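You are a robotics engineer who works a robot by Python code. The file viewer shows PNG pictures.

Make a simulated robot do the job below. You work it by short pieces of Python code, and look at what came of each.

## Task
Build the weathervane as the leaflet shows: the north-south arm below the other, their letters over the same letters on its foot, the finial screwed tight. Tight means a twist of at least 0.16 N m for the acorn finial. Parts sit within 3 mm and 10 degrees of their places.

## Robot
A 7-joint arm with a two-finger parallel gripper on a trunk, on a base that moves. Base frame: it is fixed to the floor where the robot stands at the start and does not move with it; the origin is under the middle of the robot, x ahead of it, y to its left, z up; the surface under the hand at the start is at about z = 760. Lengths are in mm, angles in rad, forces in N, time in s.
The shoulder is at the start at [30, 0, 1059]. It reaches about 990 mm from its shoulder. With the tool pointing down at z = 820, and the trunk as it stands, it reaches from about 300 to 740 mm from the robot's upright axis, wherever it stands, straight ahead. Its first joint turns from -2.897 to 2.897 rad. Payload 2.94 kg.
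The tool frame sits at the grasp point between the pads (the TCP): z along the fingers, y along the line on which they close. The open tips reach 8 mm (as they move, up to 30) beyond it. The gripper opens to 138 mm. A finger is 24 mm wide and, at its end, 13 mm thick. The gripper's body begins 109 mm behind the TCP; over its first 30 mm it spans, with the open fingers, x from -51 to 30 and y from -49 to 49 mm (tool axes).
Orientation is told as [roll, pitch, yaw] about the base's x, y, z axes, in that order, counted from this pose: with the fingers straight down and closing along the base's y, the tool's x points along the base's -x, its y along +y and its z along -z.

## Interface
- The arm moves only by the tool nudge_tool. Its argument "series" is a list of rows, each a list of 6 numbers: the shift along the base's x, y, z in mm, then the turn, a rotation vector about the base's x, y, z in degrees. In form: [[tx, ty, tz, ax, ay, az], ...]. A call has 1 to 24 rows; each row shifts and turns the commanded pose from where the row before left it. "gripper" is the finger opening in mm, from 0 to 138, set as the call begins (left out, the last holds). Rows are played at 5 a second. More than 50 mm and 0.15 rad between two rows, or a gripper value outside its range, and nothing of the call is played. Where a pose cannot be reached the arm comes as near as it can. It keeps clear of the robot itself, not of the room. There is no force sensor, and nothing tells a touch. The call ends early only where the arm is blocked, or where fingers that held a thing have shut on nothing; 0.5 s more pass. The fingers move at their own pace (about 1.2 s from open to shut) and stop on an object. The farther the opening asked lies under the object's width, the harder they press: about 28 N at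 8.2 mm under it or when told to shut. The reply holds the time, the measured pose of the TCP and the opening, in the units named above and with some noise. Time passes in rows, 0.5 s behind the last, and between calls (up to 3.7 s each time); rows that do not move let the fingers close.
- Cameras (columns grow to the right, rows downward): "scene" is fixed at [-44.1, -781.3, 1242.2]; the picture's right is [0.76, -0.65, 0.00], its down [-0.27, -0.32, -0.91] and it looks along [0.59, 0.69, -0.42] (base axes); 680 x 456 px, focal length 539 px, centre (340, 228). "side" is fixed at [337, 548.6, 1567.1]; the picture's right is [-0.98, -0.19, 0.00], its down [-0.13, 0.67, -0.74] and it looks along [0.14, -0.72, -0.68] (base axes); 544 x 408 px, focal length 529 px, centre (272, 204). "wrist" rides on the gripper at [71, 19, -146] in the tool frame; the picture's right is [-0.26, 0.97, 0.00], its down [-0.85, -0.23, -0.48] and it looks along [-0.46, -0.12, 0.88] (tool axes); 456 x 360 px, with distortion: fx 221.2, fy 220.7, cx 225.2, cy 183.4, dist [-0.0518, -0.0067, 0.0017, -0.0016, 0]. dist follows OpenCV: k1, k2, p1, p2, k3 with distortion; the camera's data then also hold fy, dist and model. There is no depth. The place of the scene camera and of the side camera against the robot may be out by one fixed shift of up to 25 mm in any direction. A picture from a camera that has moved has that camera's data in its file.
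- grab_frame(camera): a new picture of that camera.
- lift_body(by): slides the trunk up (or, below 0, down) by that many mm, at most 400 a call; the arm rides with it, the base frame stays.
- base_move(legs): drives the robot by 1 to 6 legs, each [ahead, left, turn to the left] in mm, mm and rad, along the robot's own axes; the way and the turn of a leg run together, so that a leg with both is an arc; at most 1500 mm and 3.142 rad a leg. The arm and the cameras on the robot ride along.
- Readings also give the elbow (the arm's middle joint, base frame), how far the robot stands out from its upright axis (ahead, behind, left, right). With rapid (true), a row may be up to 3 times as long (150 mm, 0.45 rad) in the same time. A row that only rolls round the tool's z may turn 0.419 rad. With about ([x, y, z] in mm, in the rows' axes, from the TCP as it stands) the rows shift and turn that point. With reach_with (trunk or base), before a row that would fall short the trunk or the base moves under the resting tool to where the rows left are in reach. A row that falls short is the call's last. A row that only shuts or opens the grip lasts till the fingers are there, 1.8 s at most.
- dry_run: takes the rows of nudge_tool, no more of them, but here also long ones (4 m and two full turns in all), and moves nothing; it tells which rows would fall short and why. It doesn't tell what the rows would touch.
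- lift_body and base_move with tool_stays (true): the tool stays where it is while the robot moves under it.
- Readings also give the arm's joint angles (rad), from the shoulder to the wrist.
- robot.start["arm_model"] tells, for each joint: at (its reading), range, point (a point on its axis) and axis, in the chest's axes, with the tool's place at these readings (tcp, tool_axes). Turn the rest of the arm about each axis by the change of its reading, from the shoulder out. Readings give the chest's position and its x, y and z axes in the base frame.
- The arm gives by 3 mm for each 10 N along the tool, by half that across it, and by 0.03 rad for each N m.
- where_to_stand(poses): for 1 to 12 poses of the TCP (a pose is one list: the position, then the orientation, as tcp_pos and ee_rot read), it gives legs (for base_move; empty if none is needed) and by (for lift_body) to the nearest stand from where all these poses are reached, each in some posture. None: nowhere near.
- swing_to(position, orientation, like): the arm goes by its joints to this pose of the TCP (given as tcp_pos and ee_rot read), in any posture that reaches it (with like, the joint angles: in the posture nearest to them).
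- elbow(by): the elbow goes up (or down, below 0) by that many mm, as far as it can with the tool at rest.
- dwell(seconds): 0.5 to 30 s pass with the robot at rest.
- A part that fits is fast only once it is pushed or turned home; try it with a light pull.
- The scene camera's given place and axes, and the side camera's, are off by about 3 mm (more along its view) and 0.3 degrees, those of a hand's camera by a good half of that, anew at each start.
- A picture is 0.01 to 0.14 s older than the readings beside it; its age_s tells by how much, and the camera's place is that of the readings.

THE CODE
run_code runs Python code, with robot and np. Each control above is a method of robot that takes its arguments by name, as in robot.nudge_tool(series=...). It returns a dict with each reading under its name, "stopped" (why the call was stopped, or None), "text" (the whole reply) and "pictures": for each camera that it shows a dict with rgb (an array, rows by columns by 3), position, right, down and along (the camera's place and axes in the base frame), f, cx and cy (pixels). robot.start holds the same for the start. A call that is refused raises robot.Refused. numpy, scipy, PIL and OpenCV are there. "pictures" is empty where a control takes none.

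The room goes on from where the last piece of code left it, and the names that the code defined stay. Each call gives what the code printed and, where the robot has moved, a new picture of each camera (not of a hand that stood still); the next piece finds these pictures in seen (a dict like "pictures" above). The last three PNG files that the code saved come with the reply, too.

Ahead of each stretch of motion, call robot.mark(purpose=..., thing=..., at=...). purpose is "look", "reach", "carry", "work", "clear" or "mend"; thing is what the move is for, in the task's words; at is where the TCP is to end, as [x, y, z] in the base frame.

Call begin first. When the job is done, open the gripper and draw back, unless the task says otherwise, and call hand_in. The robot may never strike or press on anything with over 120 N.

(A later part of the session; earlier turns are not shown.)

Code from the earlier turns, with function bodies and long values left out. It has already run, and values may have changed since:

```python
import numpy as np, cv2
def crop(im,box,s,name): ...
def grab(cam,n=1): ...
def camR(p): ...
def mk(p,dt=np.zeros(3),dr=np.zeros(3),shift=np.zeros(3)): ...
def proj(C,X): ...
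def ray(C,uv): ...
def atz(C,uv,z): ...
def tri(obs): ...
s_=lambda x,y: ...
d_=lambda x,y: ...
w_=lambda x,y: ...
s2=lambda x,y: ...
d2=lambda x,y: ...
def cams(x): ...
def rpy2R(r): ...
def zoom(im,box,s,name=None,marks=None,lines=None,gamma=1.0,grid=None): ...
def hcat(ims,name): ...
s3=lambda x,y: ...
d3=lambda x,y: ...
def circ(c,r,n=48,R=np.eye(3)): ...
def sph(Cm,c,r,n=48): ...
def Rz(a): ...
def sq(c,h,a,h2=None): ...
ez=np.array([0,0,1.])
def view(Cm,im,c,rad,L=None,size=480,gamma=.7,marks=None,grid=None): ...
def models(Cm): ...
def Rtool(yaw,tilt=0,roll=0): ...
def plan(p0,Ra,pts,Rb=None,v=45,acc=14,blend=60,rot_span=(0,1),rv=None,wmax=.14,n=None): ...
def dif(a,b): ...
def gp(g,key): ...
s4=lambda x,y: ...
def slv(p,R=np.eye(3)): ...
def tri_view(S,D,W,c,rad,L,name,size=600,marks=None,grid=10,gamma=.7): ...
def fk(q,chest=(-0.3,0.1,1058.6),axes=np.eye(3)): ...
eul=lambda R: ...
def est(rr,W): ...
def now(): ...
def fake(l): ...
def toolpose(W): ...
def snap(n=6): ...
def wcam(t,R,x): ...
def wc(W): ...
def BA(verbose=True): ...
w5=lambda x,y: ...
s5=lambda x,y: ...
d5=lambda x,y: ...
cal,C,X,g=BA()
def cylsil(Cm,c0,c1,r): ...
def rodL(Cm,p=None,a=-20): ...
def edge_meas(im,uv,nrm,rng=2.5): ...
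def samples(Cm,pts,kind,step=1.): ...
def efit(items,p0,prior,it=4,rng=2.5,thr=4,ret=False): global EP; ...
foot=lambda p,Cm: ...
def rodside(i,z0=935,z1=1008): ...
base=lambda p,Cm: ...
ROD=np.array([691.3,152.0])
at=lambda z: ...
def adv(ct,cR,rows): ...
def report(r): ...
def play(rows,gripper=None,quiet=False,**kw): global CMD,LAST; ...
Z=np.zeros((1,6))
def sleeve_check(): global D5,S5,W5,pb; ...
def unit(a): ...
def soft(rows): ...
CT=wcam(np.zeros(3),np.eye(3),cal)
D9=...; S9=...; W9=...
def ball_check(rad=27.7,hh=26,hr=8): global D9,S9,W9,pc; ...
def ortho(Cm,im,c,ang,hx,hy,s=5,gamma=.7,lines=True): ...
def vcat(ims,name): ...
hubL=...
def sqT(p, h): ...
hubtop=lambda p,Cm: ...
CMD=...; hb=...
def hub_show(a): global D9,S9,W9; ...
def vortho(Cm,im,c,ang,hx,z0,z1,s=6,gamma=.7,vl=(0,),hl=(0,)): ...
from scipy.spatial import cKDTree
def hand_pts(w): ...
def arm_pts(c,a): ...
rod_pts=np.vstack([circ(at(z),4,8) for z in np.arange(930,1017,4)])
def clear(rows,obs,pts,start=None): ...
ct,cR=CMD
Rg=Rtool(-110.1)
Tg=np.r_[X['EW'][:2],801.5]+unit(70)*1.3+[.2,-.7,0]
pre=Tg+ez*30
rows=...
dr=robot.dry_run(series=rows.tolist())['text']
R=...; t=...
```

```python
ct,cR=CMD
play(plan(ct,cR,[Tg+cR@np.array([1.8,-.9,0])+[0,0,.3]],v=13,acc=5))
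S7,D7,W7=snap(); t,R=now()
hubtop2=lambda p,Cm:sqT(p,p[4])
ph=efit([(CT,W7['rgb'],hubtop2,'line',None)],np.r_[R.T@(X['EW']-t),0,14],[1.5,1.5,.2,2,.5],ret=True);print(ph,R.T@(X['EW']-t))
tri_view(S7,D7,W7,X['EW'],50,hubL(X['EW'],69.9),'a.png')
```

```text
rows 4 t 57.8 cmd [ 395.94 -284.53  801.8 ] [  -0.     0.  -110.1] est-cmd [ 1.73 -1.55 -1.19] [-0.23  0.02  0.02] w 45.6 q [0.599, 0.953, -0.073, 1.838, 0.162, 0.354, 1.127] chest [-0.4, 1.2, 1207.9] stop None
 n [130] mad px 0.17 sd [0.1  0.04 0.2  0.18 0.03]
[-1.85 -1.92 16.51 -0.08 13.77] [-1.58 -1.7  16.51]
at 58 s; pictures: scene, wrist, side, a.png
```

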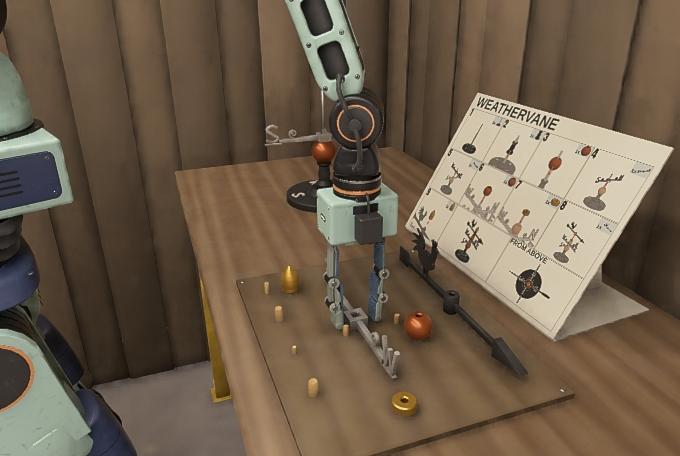

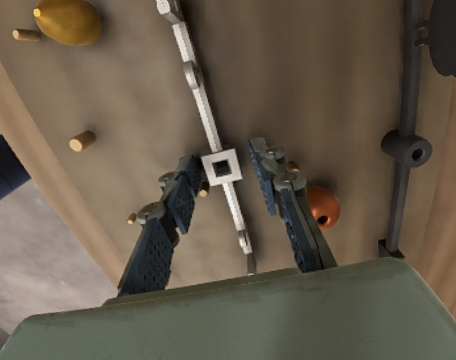

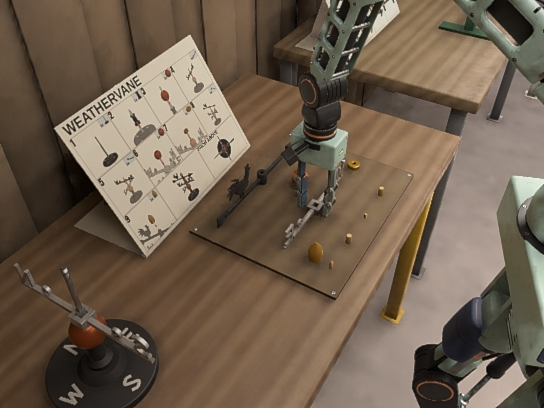

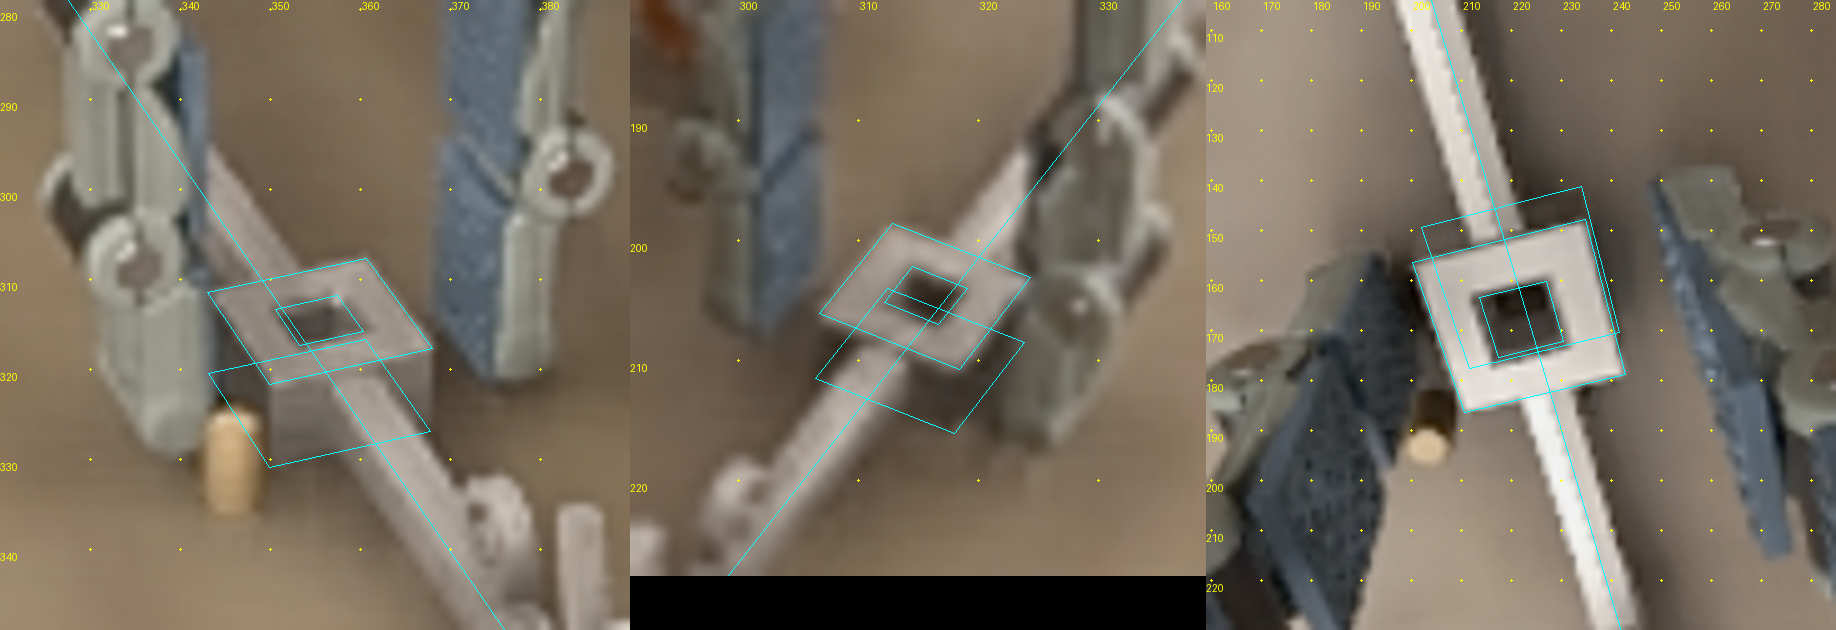

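```python
ct,cR=CMD
r=play([np.r_[cR@np.array([-.3,-1.2,0]),0,0,0],np.zeros(6)],gripper=16)
S8,D8,W8=snap()
ph=efit([(CT,W8['rgb'],hubtop2,'line',None)],np.r_[ph[0],-.5,ph[2:]],[1.5,1.5,.2,2,.5],ret=True);print(ph)
ct,cR=CMD; Rp=Rtool(69.4); hb=np.array([ph[0],0,32.5]); Tp=at(1016.5+7)-Rp@hb+[-.5,.2,0]
r1=plan(ct,cR,[ct+ez*95],v=40,acc=16)
c1=adv(ct,cR,r1)
r2=soft(plan(*c1,[Tp+np.array([-150,-150,25]),Tp],rv=np.radians([0,0,179.5]),blend=[90],rot_span=(0,1),v=28,acc=14,wmax=1))
n=len(r2); w=np.r_[.6,np.ones(n-4),.7,.3,0]; r2[:,3:]=np.outer(w/w.sum(),[0,0,179.5]); print(n,np.radians(r2[:,5]).max())
held=(arm_pts(X['EW']-8*ez,69.9)-ct)@cR
roos=np.array([X['arrow']+unit(70)*s+ez*h for s in range(50,160,10) for h in range(0,80,10)])
print(clear(np.vstack([r1,r2]),np.vstack([rod_pts,arm_pts(at(906.5),-20.5),roos]),held))
print(robot.dry_run(series=[r1.sum(0).tolist()]+r2[:-2].tolist()+[r2[-2:].sum(0).tolist()])['text'] if n<=24 else n)
```

```text
rows 2 t 58.3 cmd [ 394.71 -284.39  801.8 ] [  -0.     0.  -110.1] est-cmd [ 1.38 -1.34 -0.96] [-0.21  0.04  0.02] w 28.1 q [0.6, 0.951, -0.073, 1.843, 0.162, 0.353, 1.126] chest [-0.6, 1.2, 1207.9] stop None
 n [129] mad px 0.15 sd [0.1  0.04 0.2  0.18 0.03]
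[-1.16 -0.03 16.52  0.09 13.7 ]
23 0.15208087414222432
[147, 147, 147, 147, 147, 138, 121, 99, 79, 75, 79, 89, 102, 126, 160, 197, 168, 125, 86, 52, 29, 21, 18, 17, 12, 10, 9]
every row is in reach
at 58 s; pictures: scene, wrist, side
```

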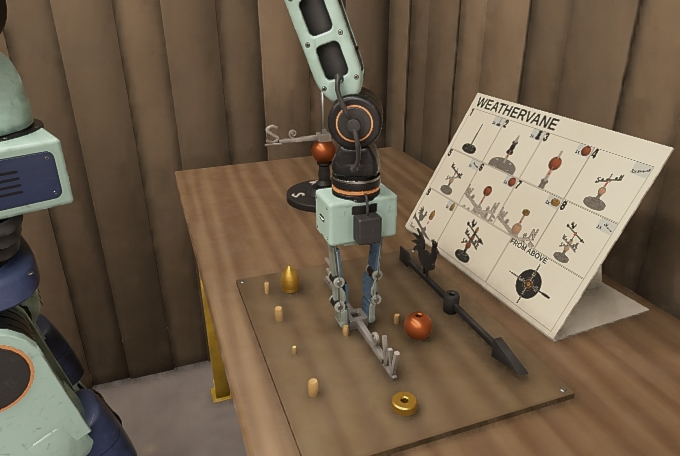

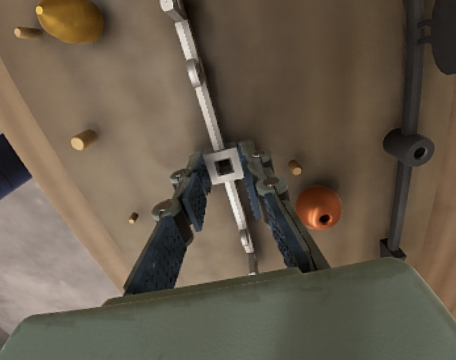

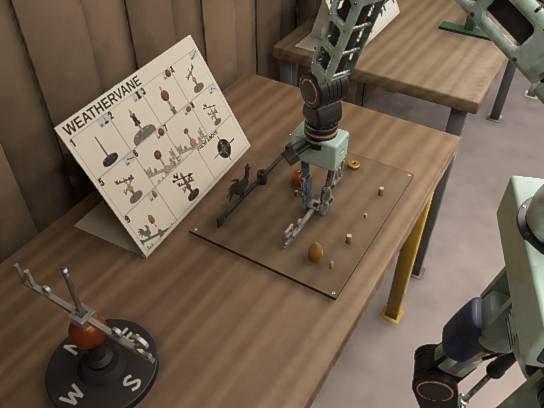

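```python
rows=soft(plan(ct,cR,[ct+ez*150,Tp+np.array([-130,-150,27]),Tp],blend=[70,90],v=38,acc=11))
n=len(rows); w=np.r_[0,0,0,.3,.7,np.ones(n-10),.8,.5,.2,0,0]; rows[:,3:]=np.outer(w/w.sum(),[0,0,179.5]); print(n,np.radians(rows[:,5]).max())
print(clear(rows,np.vstack([rod_pts,arm_pts(at(906.5),-20.5),roos]),held))
dr=robot.dry_run(series=rows.tolist())['text'] if n<=24 else 'long'; print(dr)
if 'every row' in dr:
    robot.mark(purpose='carry',thing='east-west arm',at=(at(914.5)-Rp@hb).round(1).tolist())
    try: play(rows)
    except robot.Refused as e:
        print('refused',e)
        w=np.r_[.7,np.ones(len(r2)-4),.9,.5,.1]; r2[:,3:]=np.outer(w/w.sum(),[0,0,179.5])
        play(r1); play(r2)
    hub_show(69.4)
    t,R=now(); c=t+R@(hb-[0,0,8])
    vcat([vortho(C[k],v['rgb'],at(c[2]),69.4,145,-25,55,vl=(-135.5,-80.5,0,80.5,135.5)) for k,v in(('S',S9),('D',D9))],'c.png')
    print('foot by wrist',efit([(wc(W9),W9['rgb'],foot,'hull',lambda u,n:u[:,1]<138)],np.r_[ROD,773.5,90],[3,3,.5,2],ret=True))
```

```text
22 0.21605972464343595
[147, 147, 147, 148, 149, 138, 114, 98, 99, 111, 128, 165, 187, 128, 74, 34, 23, 21, 16, 11, 10, 9]
every row is in reach
refused row 5 steps farther than a row can; nothing moved
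rows 4 t 59.5 cmd [ 394.71 -284.39  896.8 ] [  -0.     0.  -110.1] est-cmd [ 1.1  -0.46  1.34] [-0.16  0.01 -0.04] w 28.1 q [0.564, 0.719, -0.12, 1.911, 0.154, 0.52, 1.134] chest [-0.5, 1.2, 1207.9] stop None
rows 23 t 64.5 cmd [ 690.39  151.11 1056.  ] [-0.   0.  69.4] est-cmd [ 1.01 -1.04 -1.7 ] [0.16 0.21 0.05] w 28.1 q [-0.028, 1.098, 0.581, 0.712, -0.513, 1.431, -0.813] chest [-0.3, 1.3, 1208.0] stop None
hub top pred [ 691.75  151.21 1037.8 ]
 n [214] mad px 0.17 sd [0.08 0.11 0.5  0.12]
foot by wrist [689.55 152.42 773.5   89.99]
at 65 s; pictures: scene, wrist, side, a.png, b.png, c.png
```

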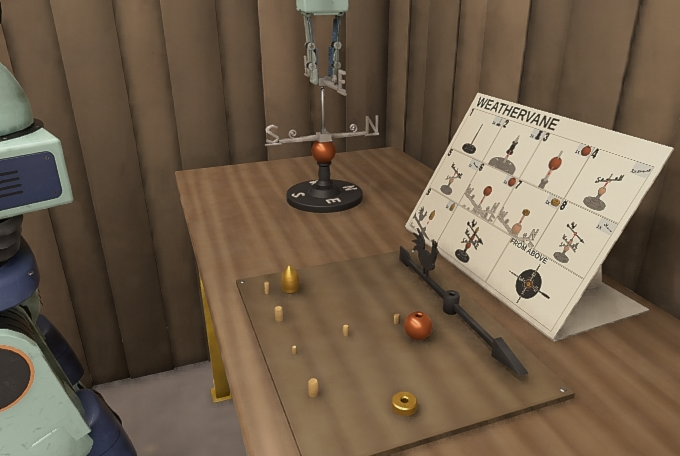

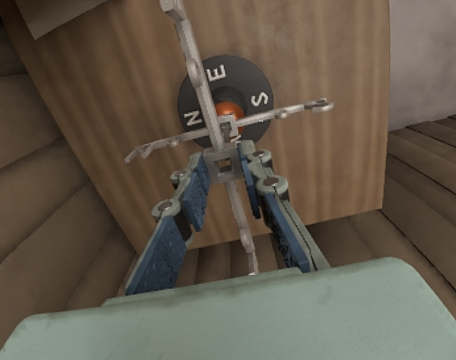

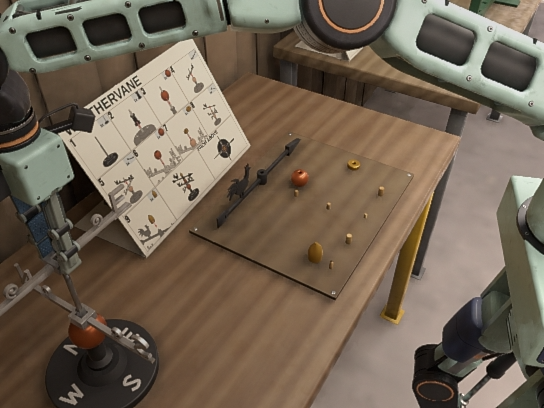

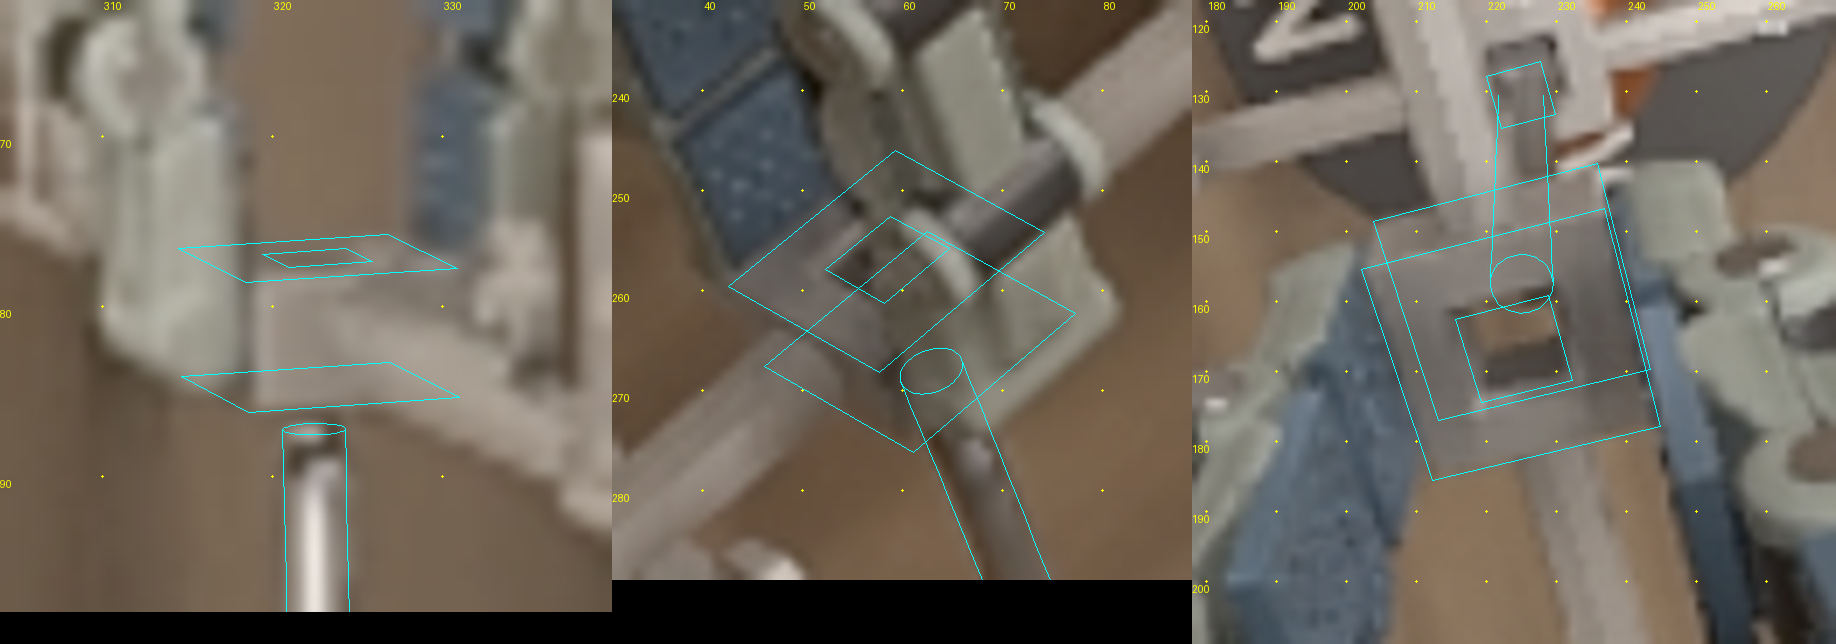

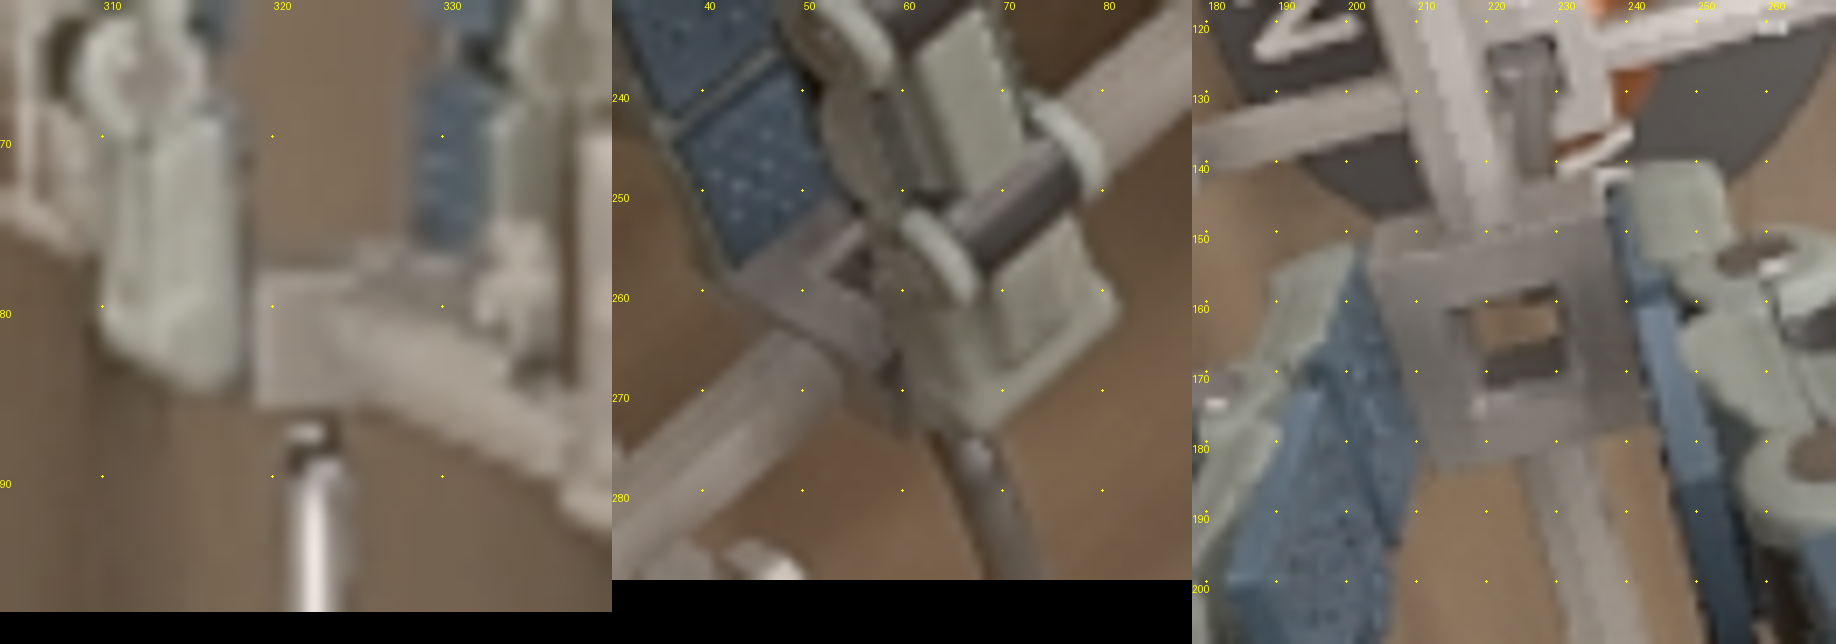

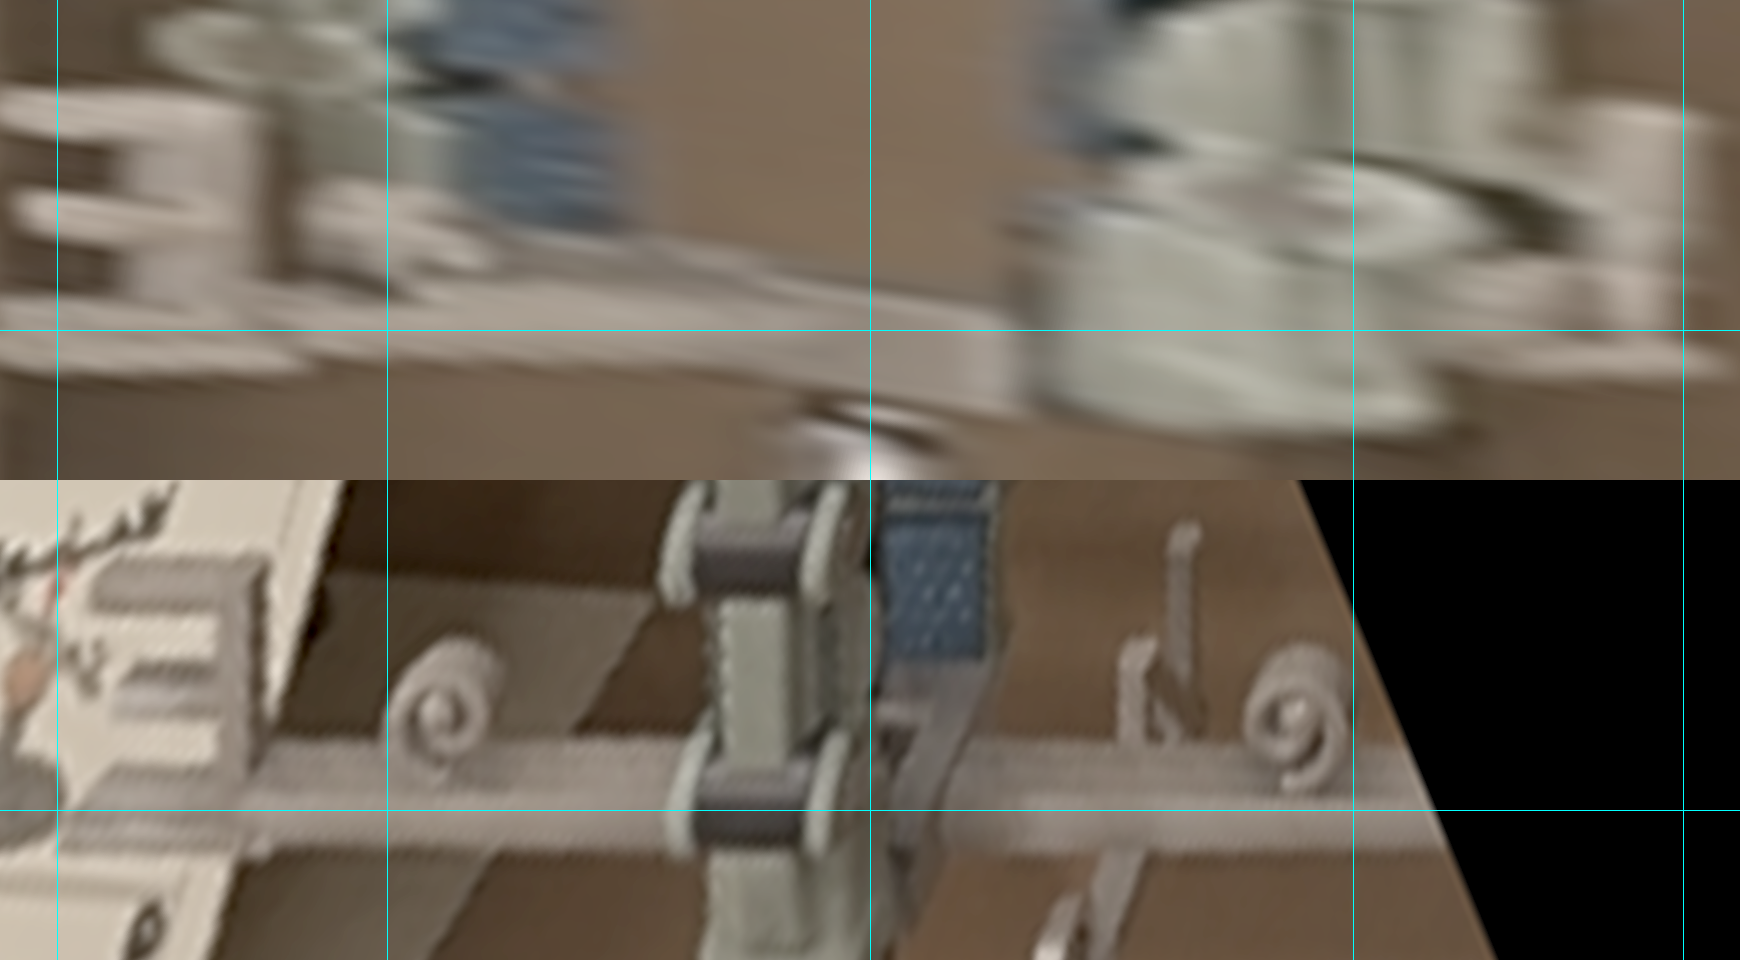

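```python
play([[-.7,.6,-1.5,0,0,0],[0,0,-3,0,0,0],[0,0,-4,0,0,0],[0,0,-4,0,0,0],[0,0,-5,0,0,0],[0,0,-3.5,0,0,0]])
hub_show(69.4)
```

```text
rows 6 t 66.2 cmd [ 689.69  151.71 1035.  ] [-0.   0.  69.4] est-cmd [ 0.49 -0.61 -0.65] [ 0.15  0.17 -0.02] w 28.1 q [-0.021, 1.107, 0.574, 0.757, -0.515, 1.381, -0.801] chest [-0.4, 1.2, 1208.0] stop None
hub top pred [ 690.55  152.23 1017.85]
at 66 s; pictures: scene, wrist, side, a.png, b.png
```

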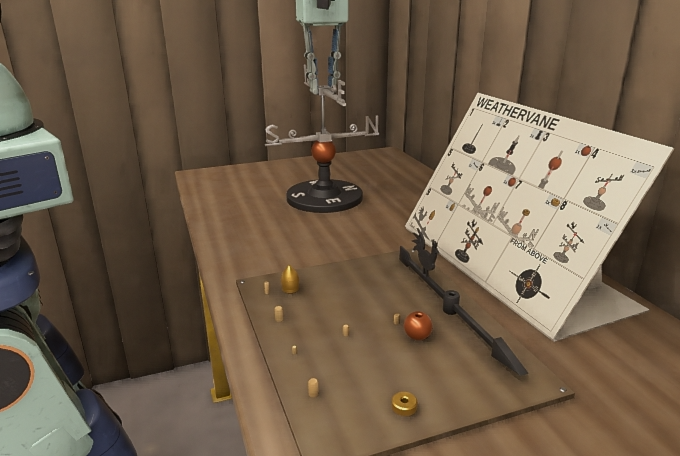

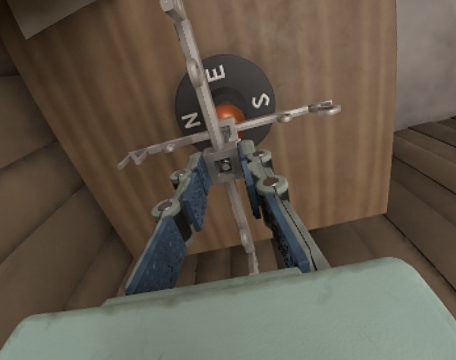

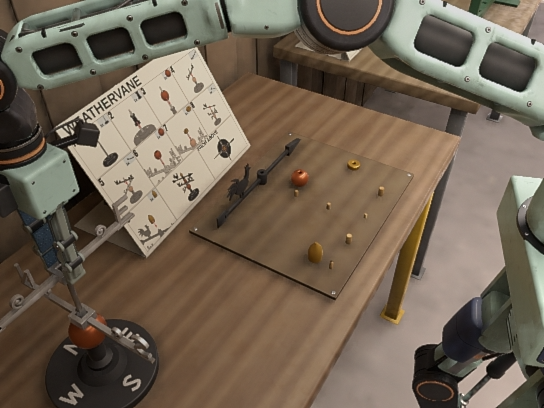

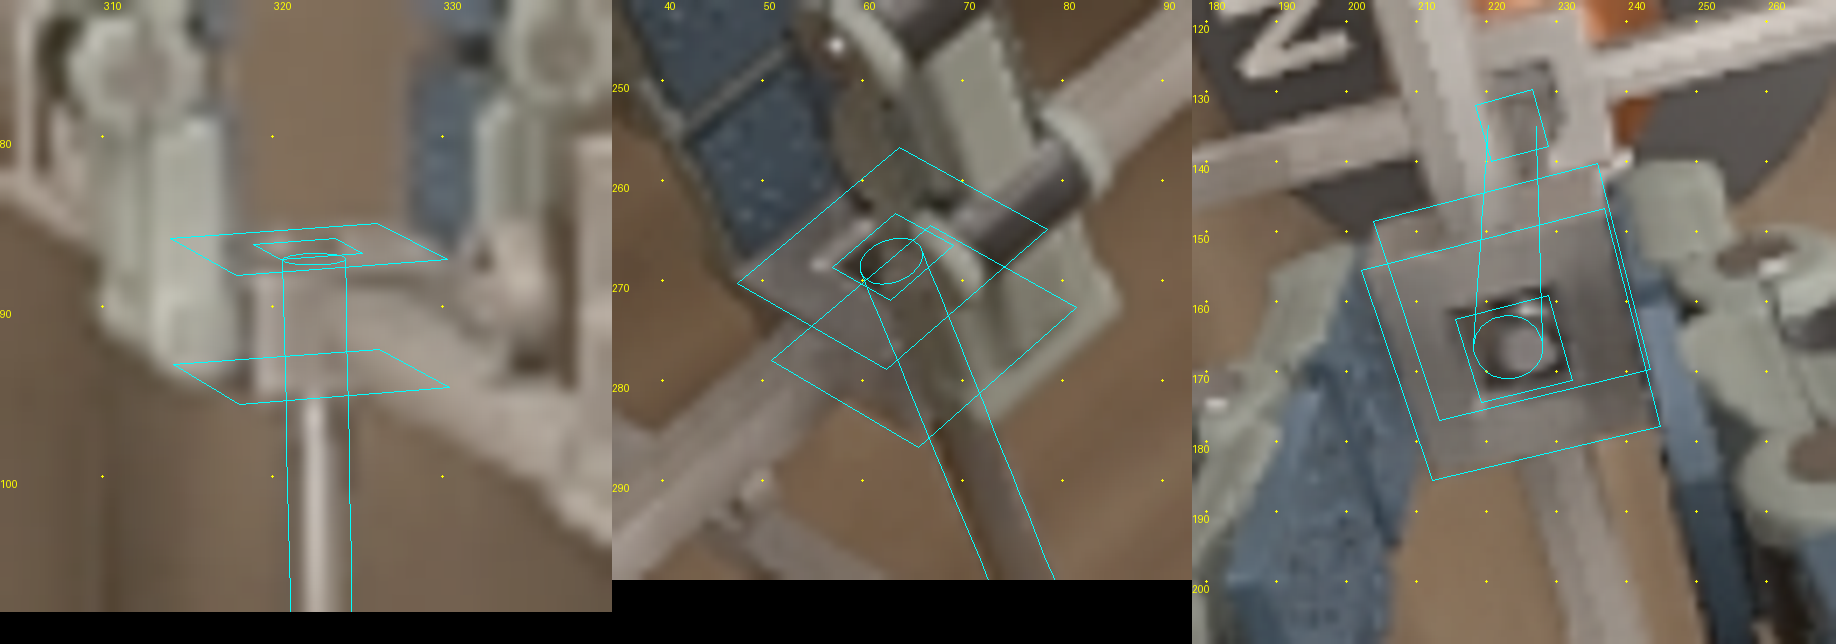

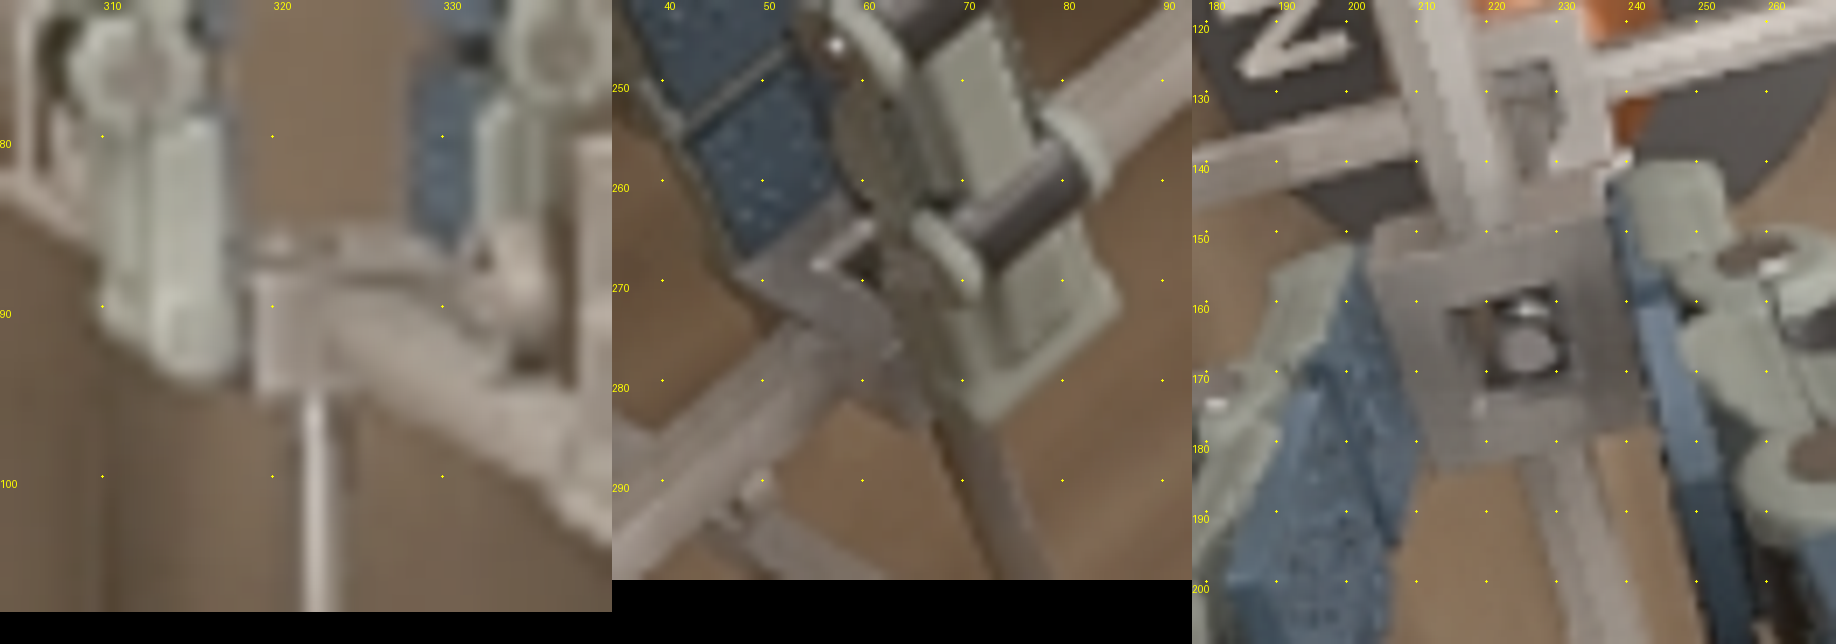

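```python
ct,cR=CMD
play(soft(plan(ct,cR,[ct+[-.6,.9,-5],ct+[-.6,.9,-74]],v=16,acc=5,blend=3)))
hub_show(69.4)
t,R=now(); c=t+R@(hb-[0,0,8])
vortho(C['D'],D9['rgb'],at(c[2]),69.4,145,-25,55,vl=(-135.5,-80.5,0,80.5,135.5)).save('c.png')
```

```text
rows 8 t 68.1 cmd [689.09 152.61 961.  ] [-0.   0.  69.4] est-cmd [0.6  0.11 0.35] [ 0.2   0.15 -0.04] w 28.1 q [-0.019, 1.182, 0.545, 0.822, -0.527, 1.244, -0.78] chest [-0.4, 1.2, 1208.0] stop None
hub top pred [690.05 153.87 944.85]
at 68 s; pictures: scene, wrist, side, a.png, b.png, c.png
```

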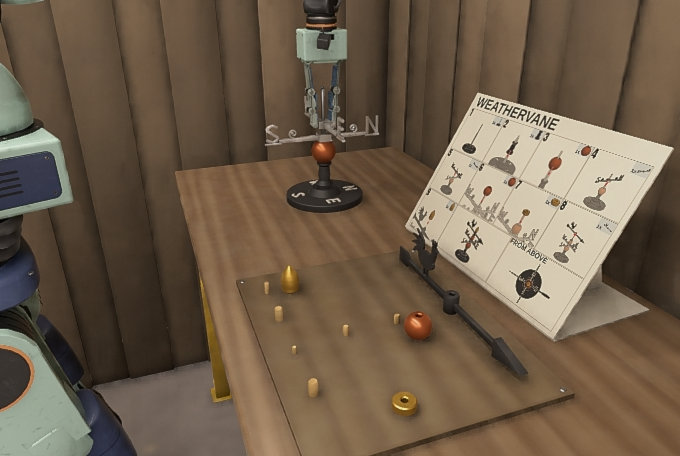

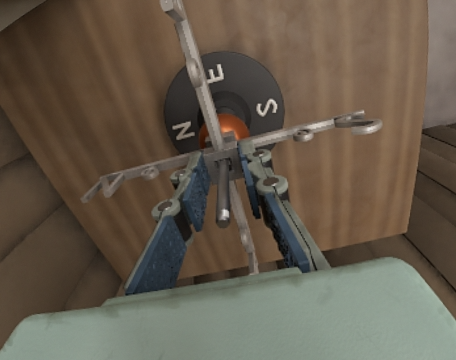

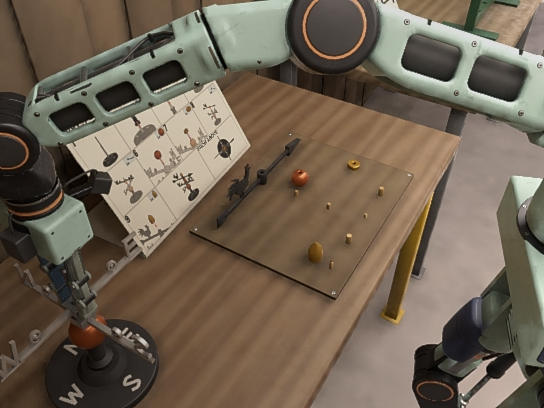

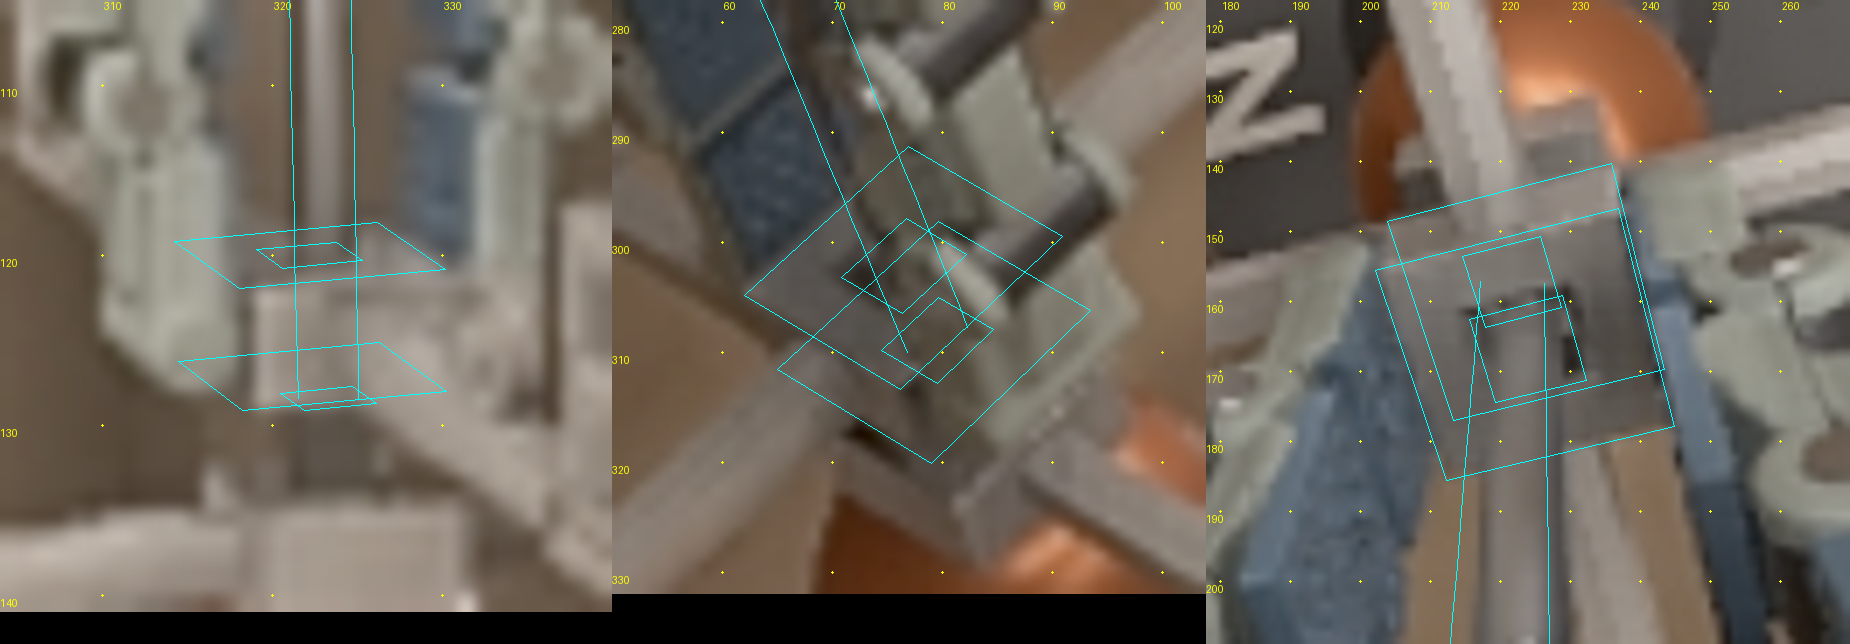

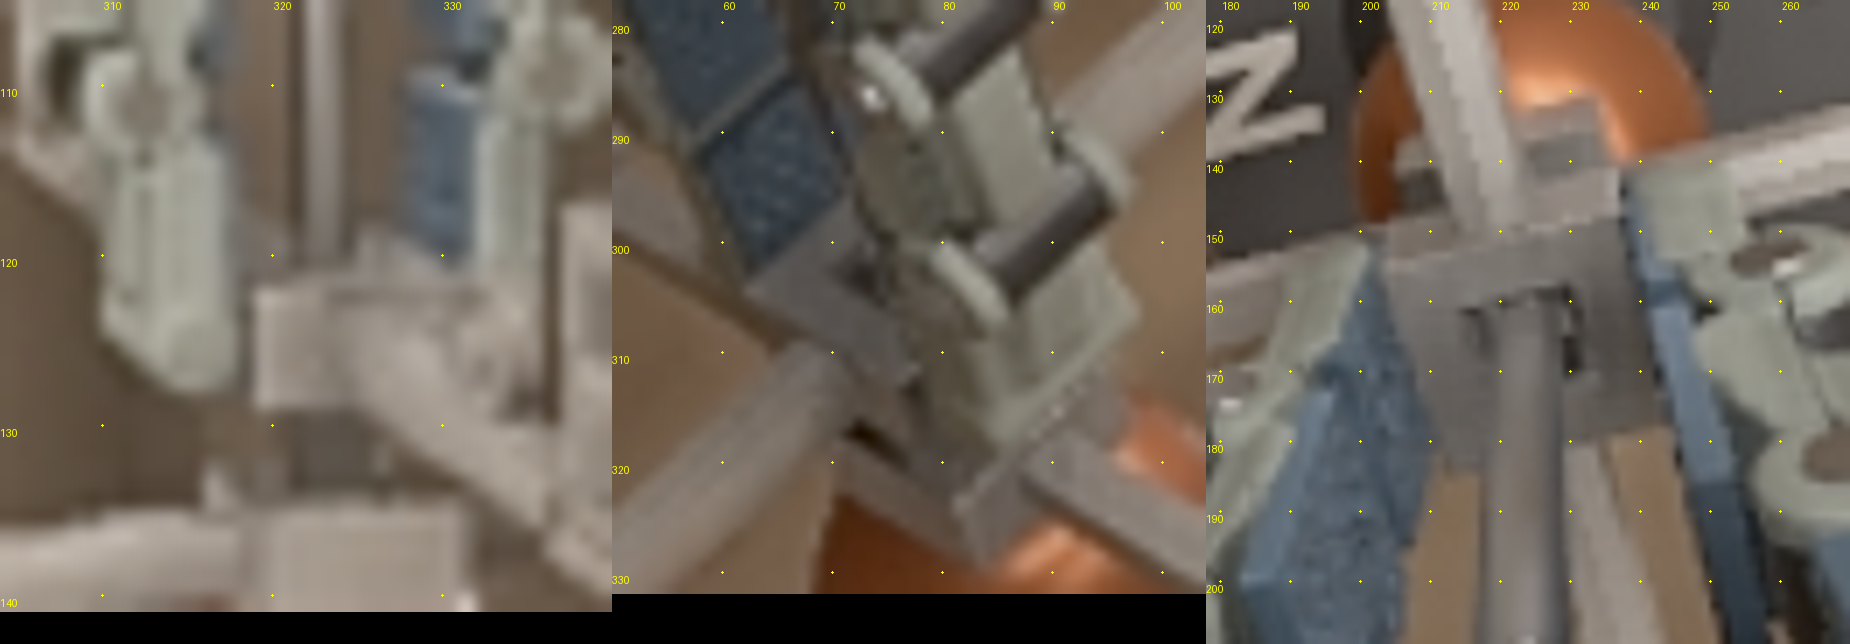

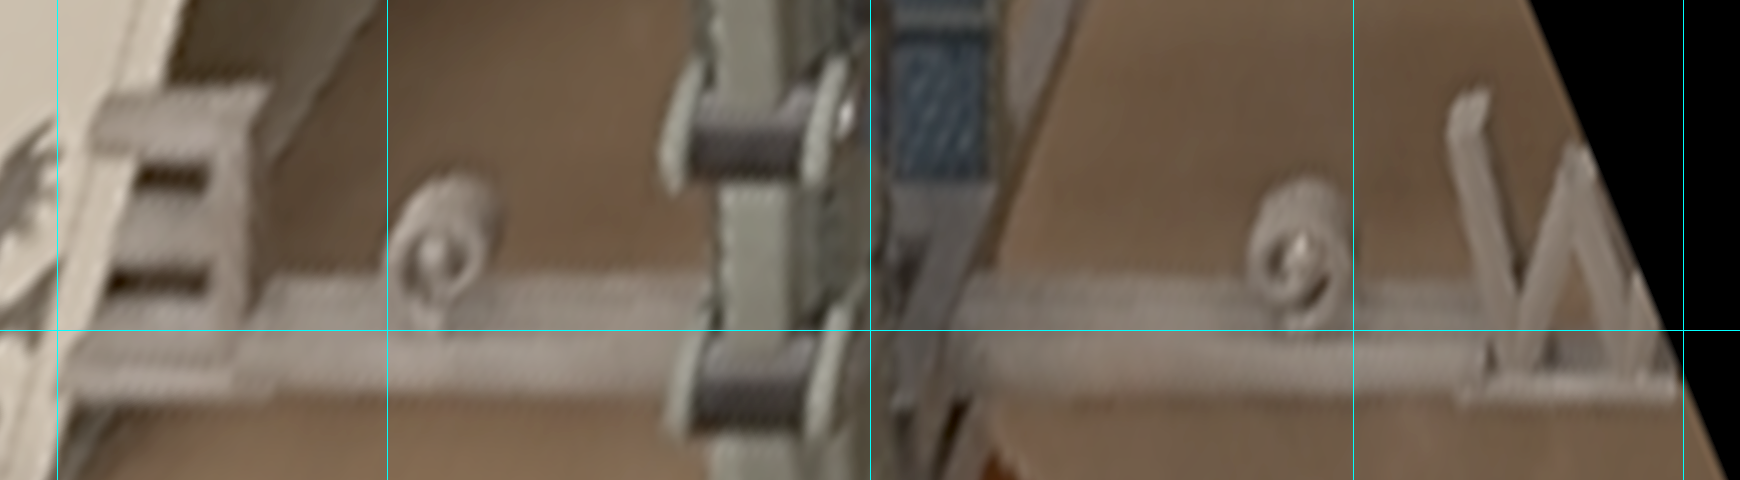

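```python
play([[0,.1,-1.5,0,0,0],[0,0,-2,0,0,0],[0,0,-2.5,0,0,0],[0,0,-3,0,0,0],[0,0,-3.5,0,0,0],[0,0,-2,0,0,0]])
hub_show(69.4)
```

```text
rows 6 t 69.6 cmd [689.09 152.71 946.5 ] [-0.   0.  69.4] est-cmd [0.75 0.29 1.26] [0.12 0.04 0.02] w 28.1 q [-0.023, 1.201, 0.538, 0.822, -0.531, 1.223, -0.78] chest [-0.9, 0.8, 1208.1] stop None
hub top pred [690.24 154.12 931.26]
at 70 s; pictures: scene, wrist, side, a.png, b.png
```

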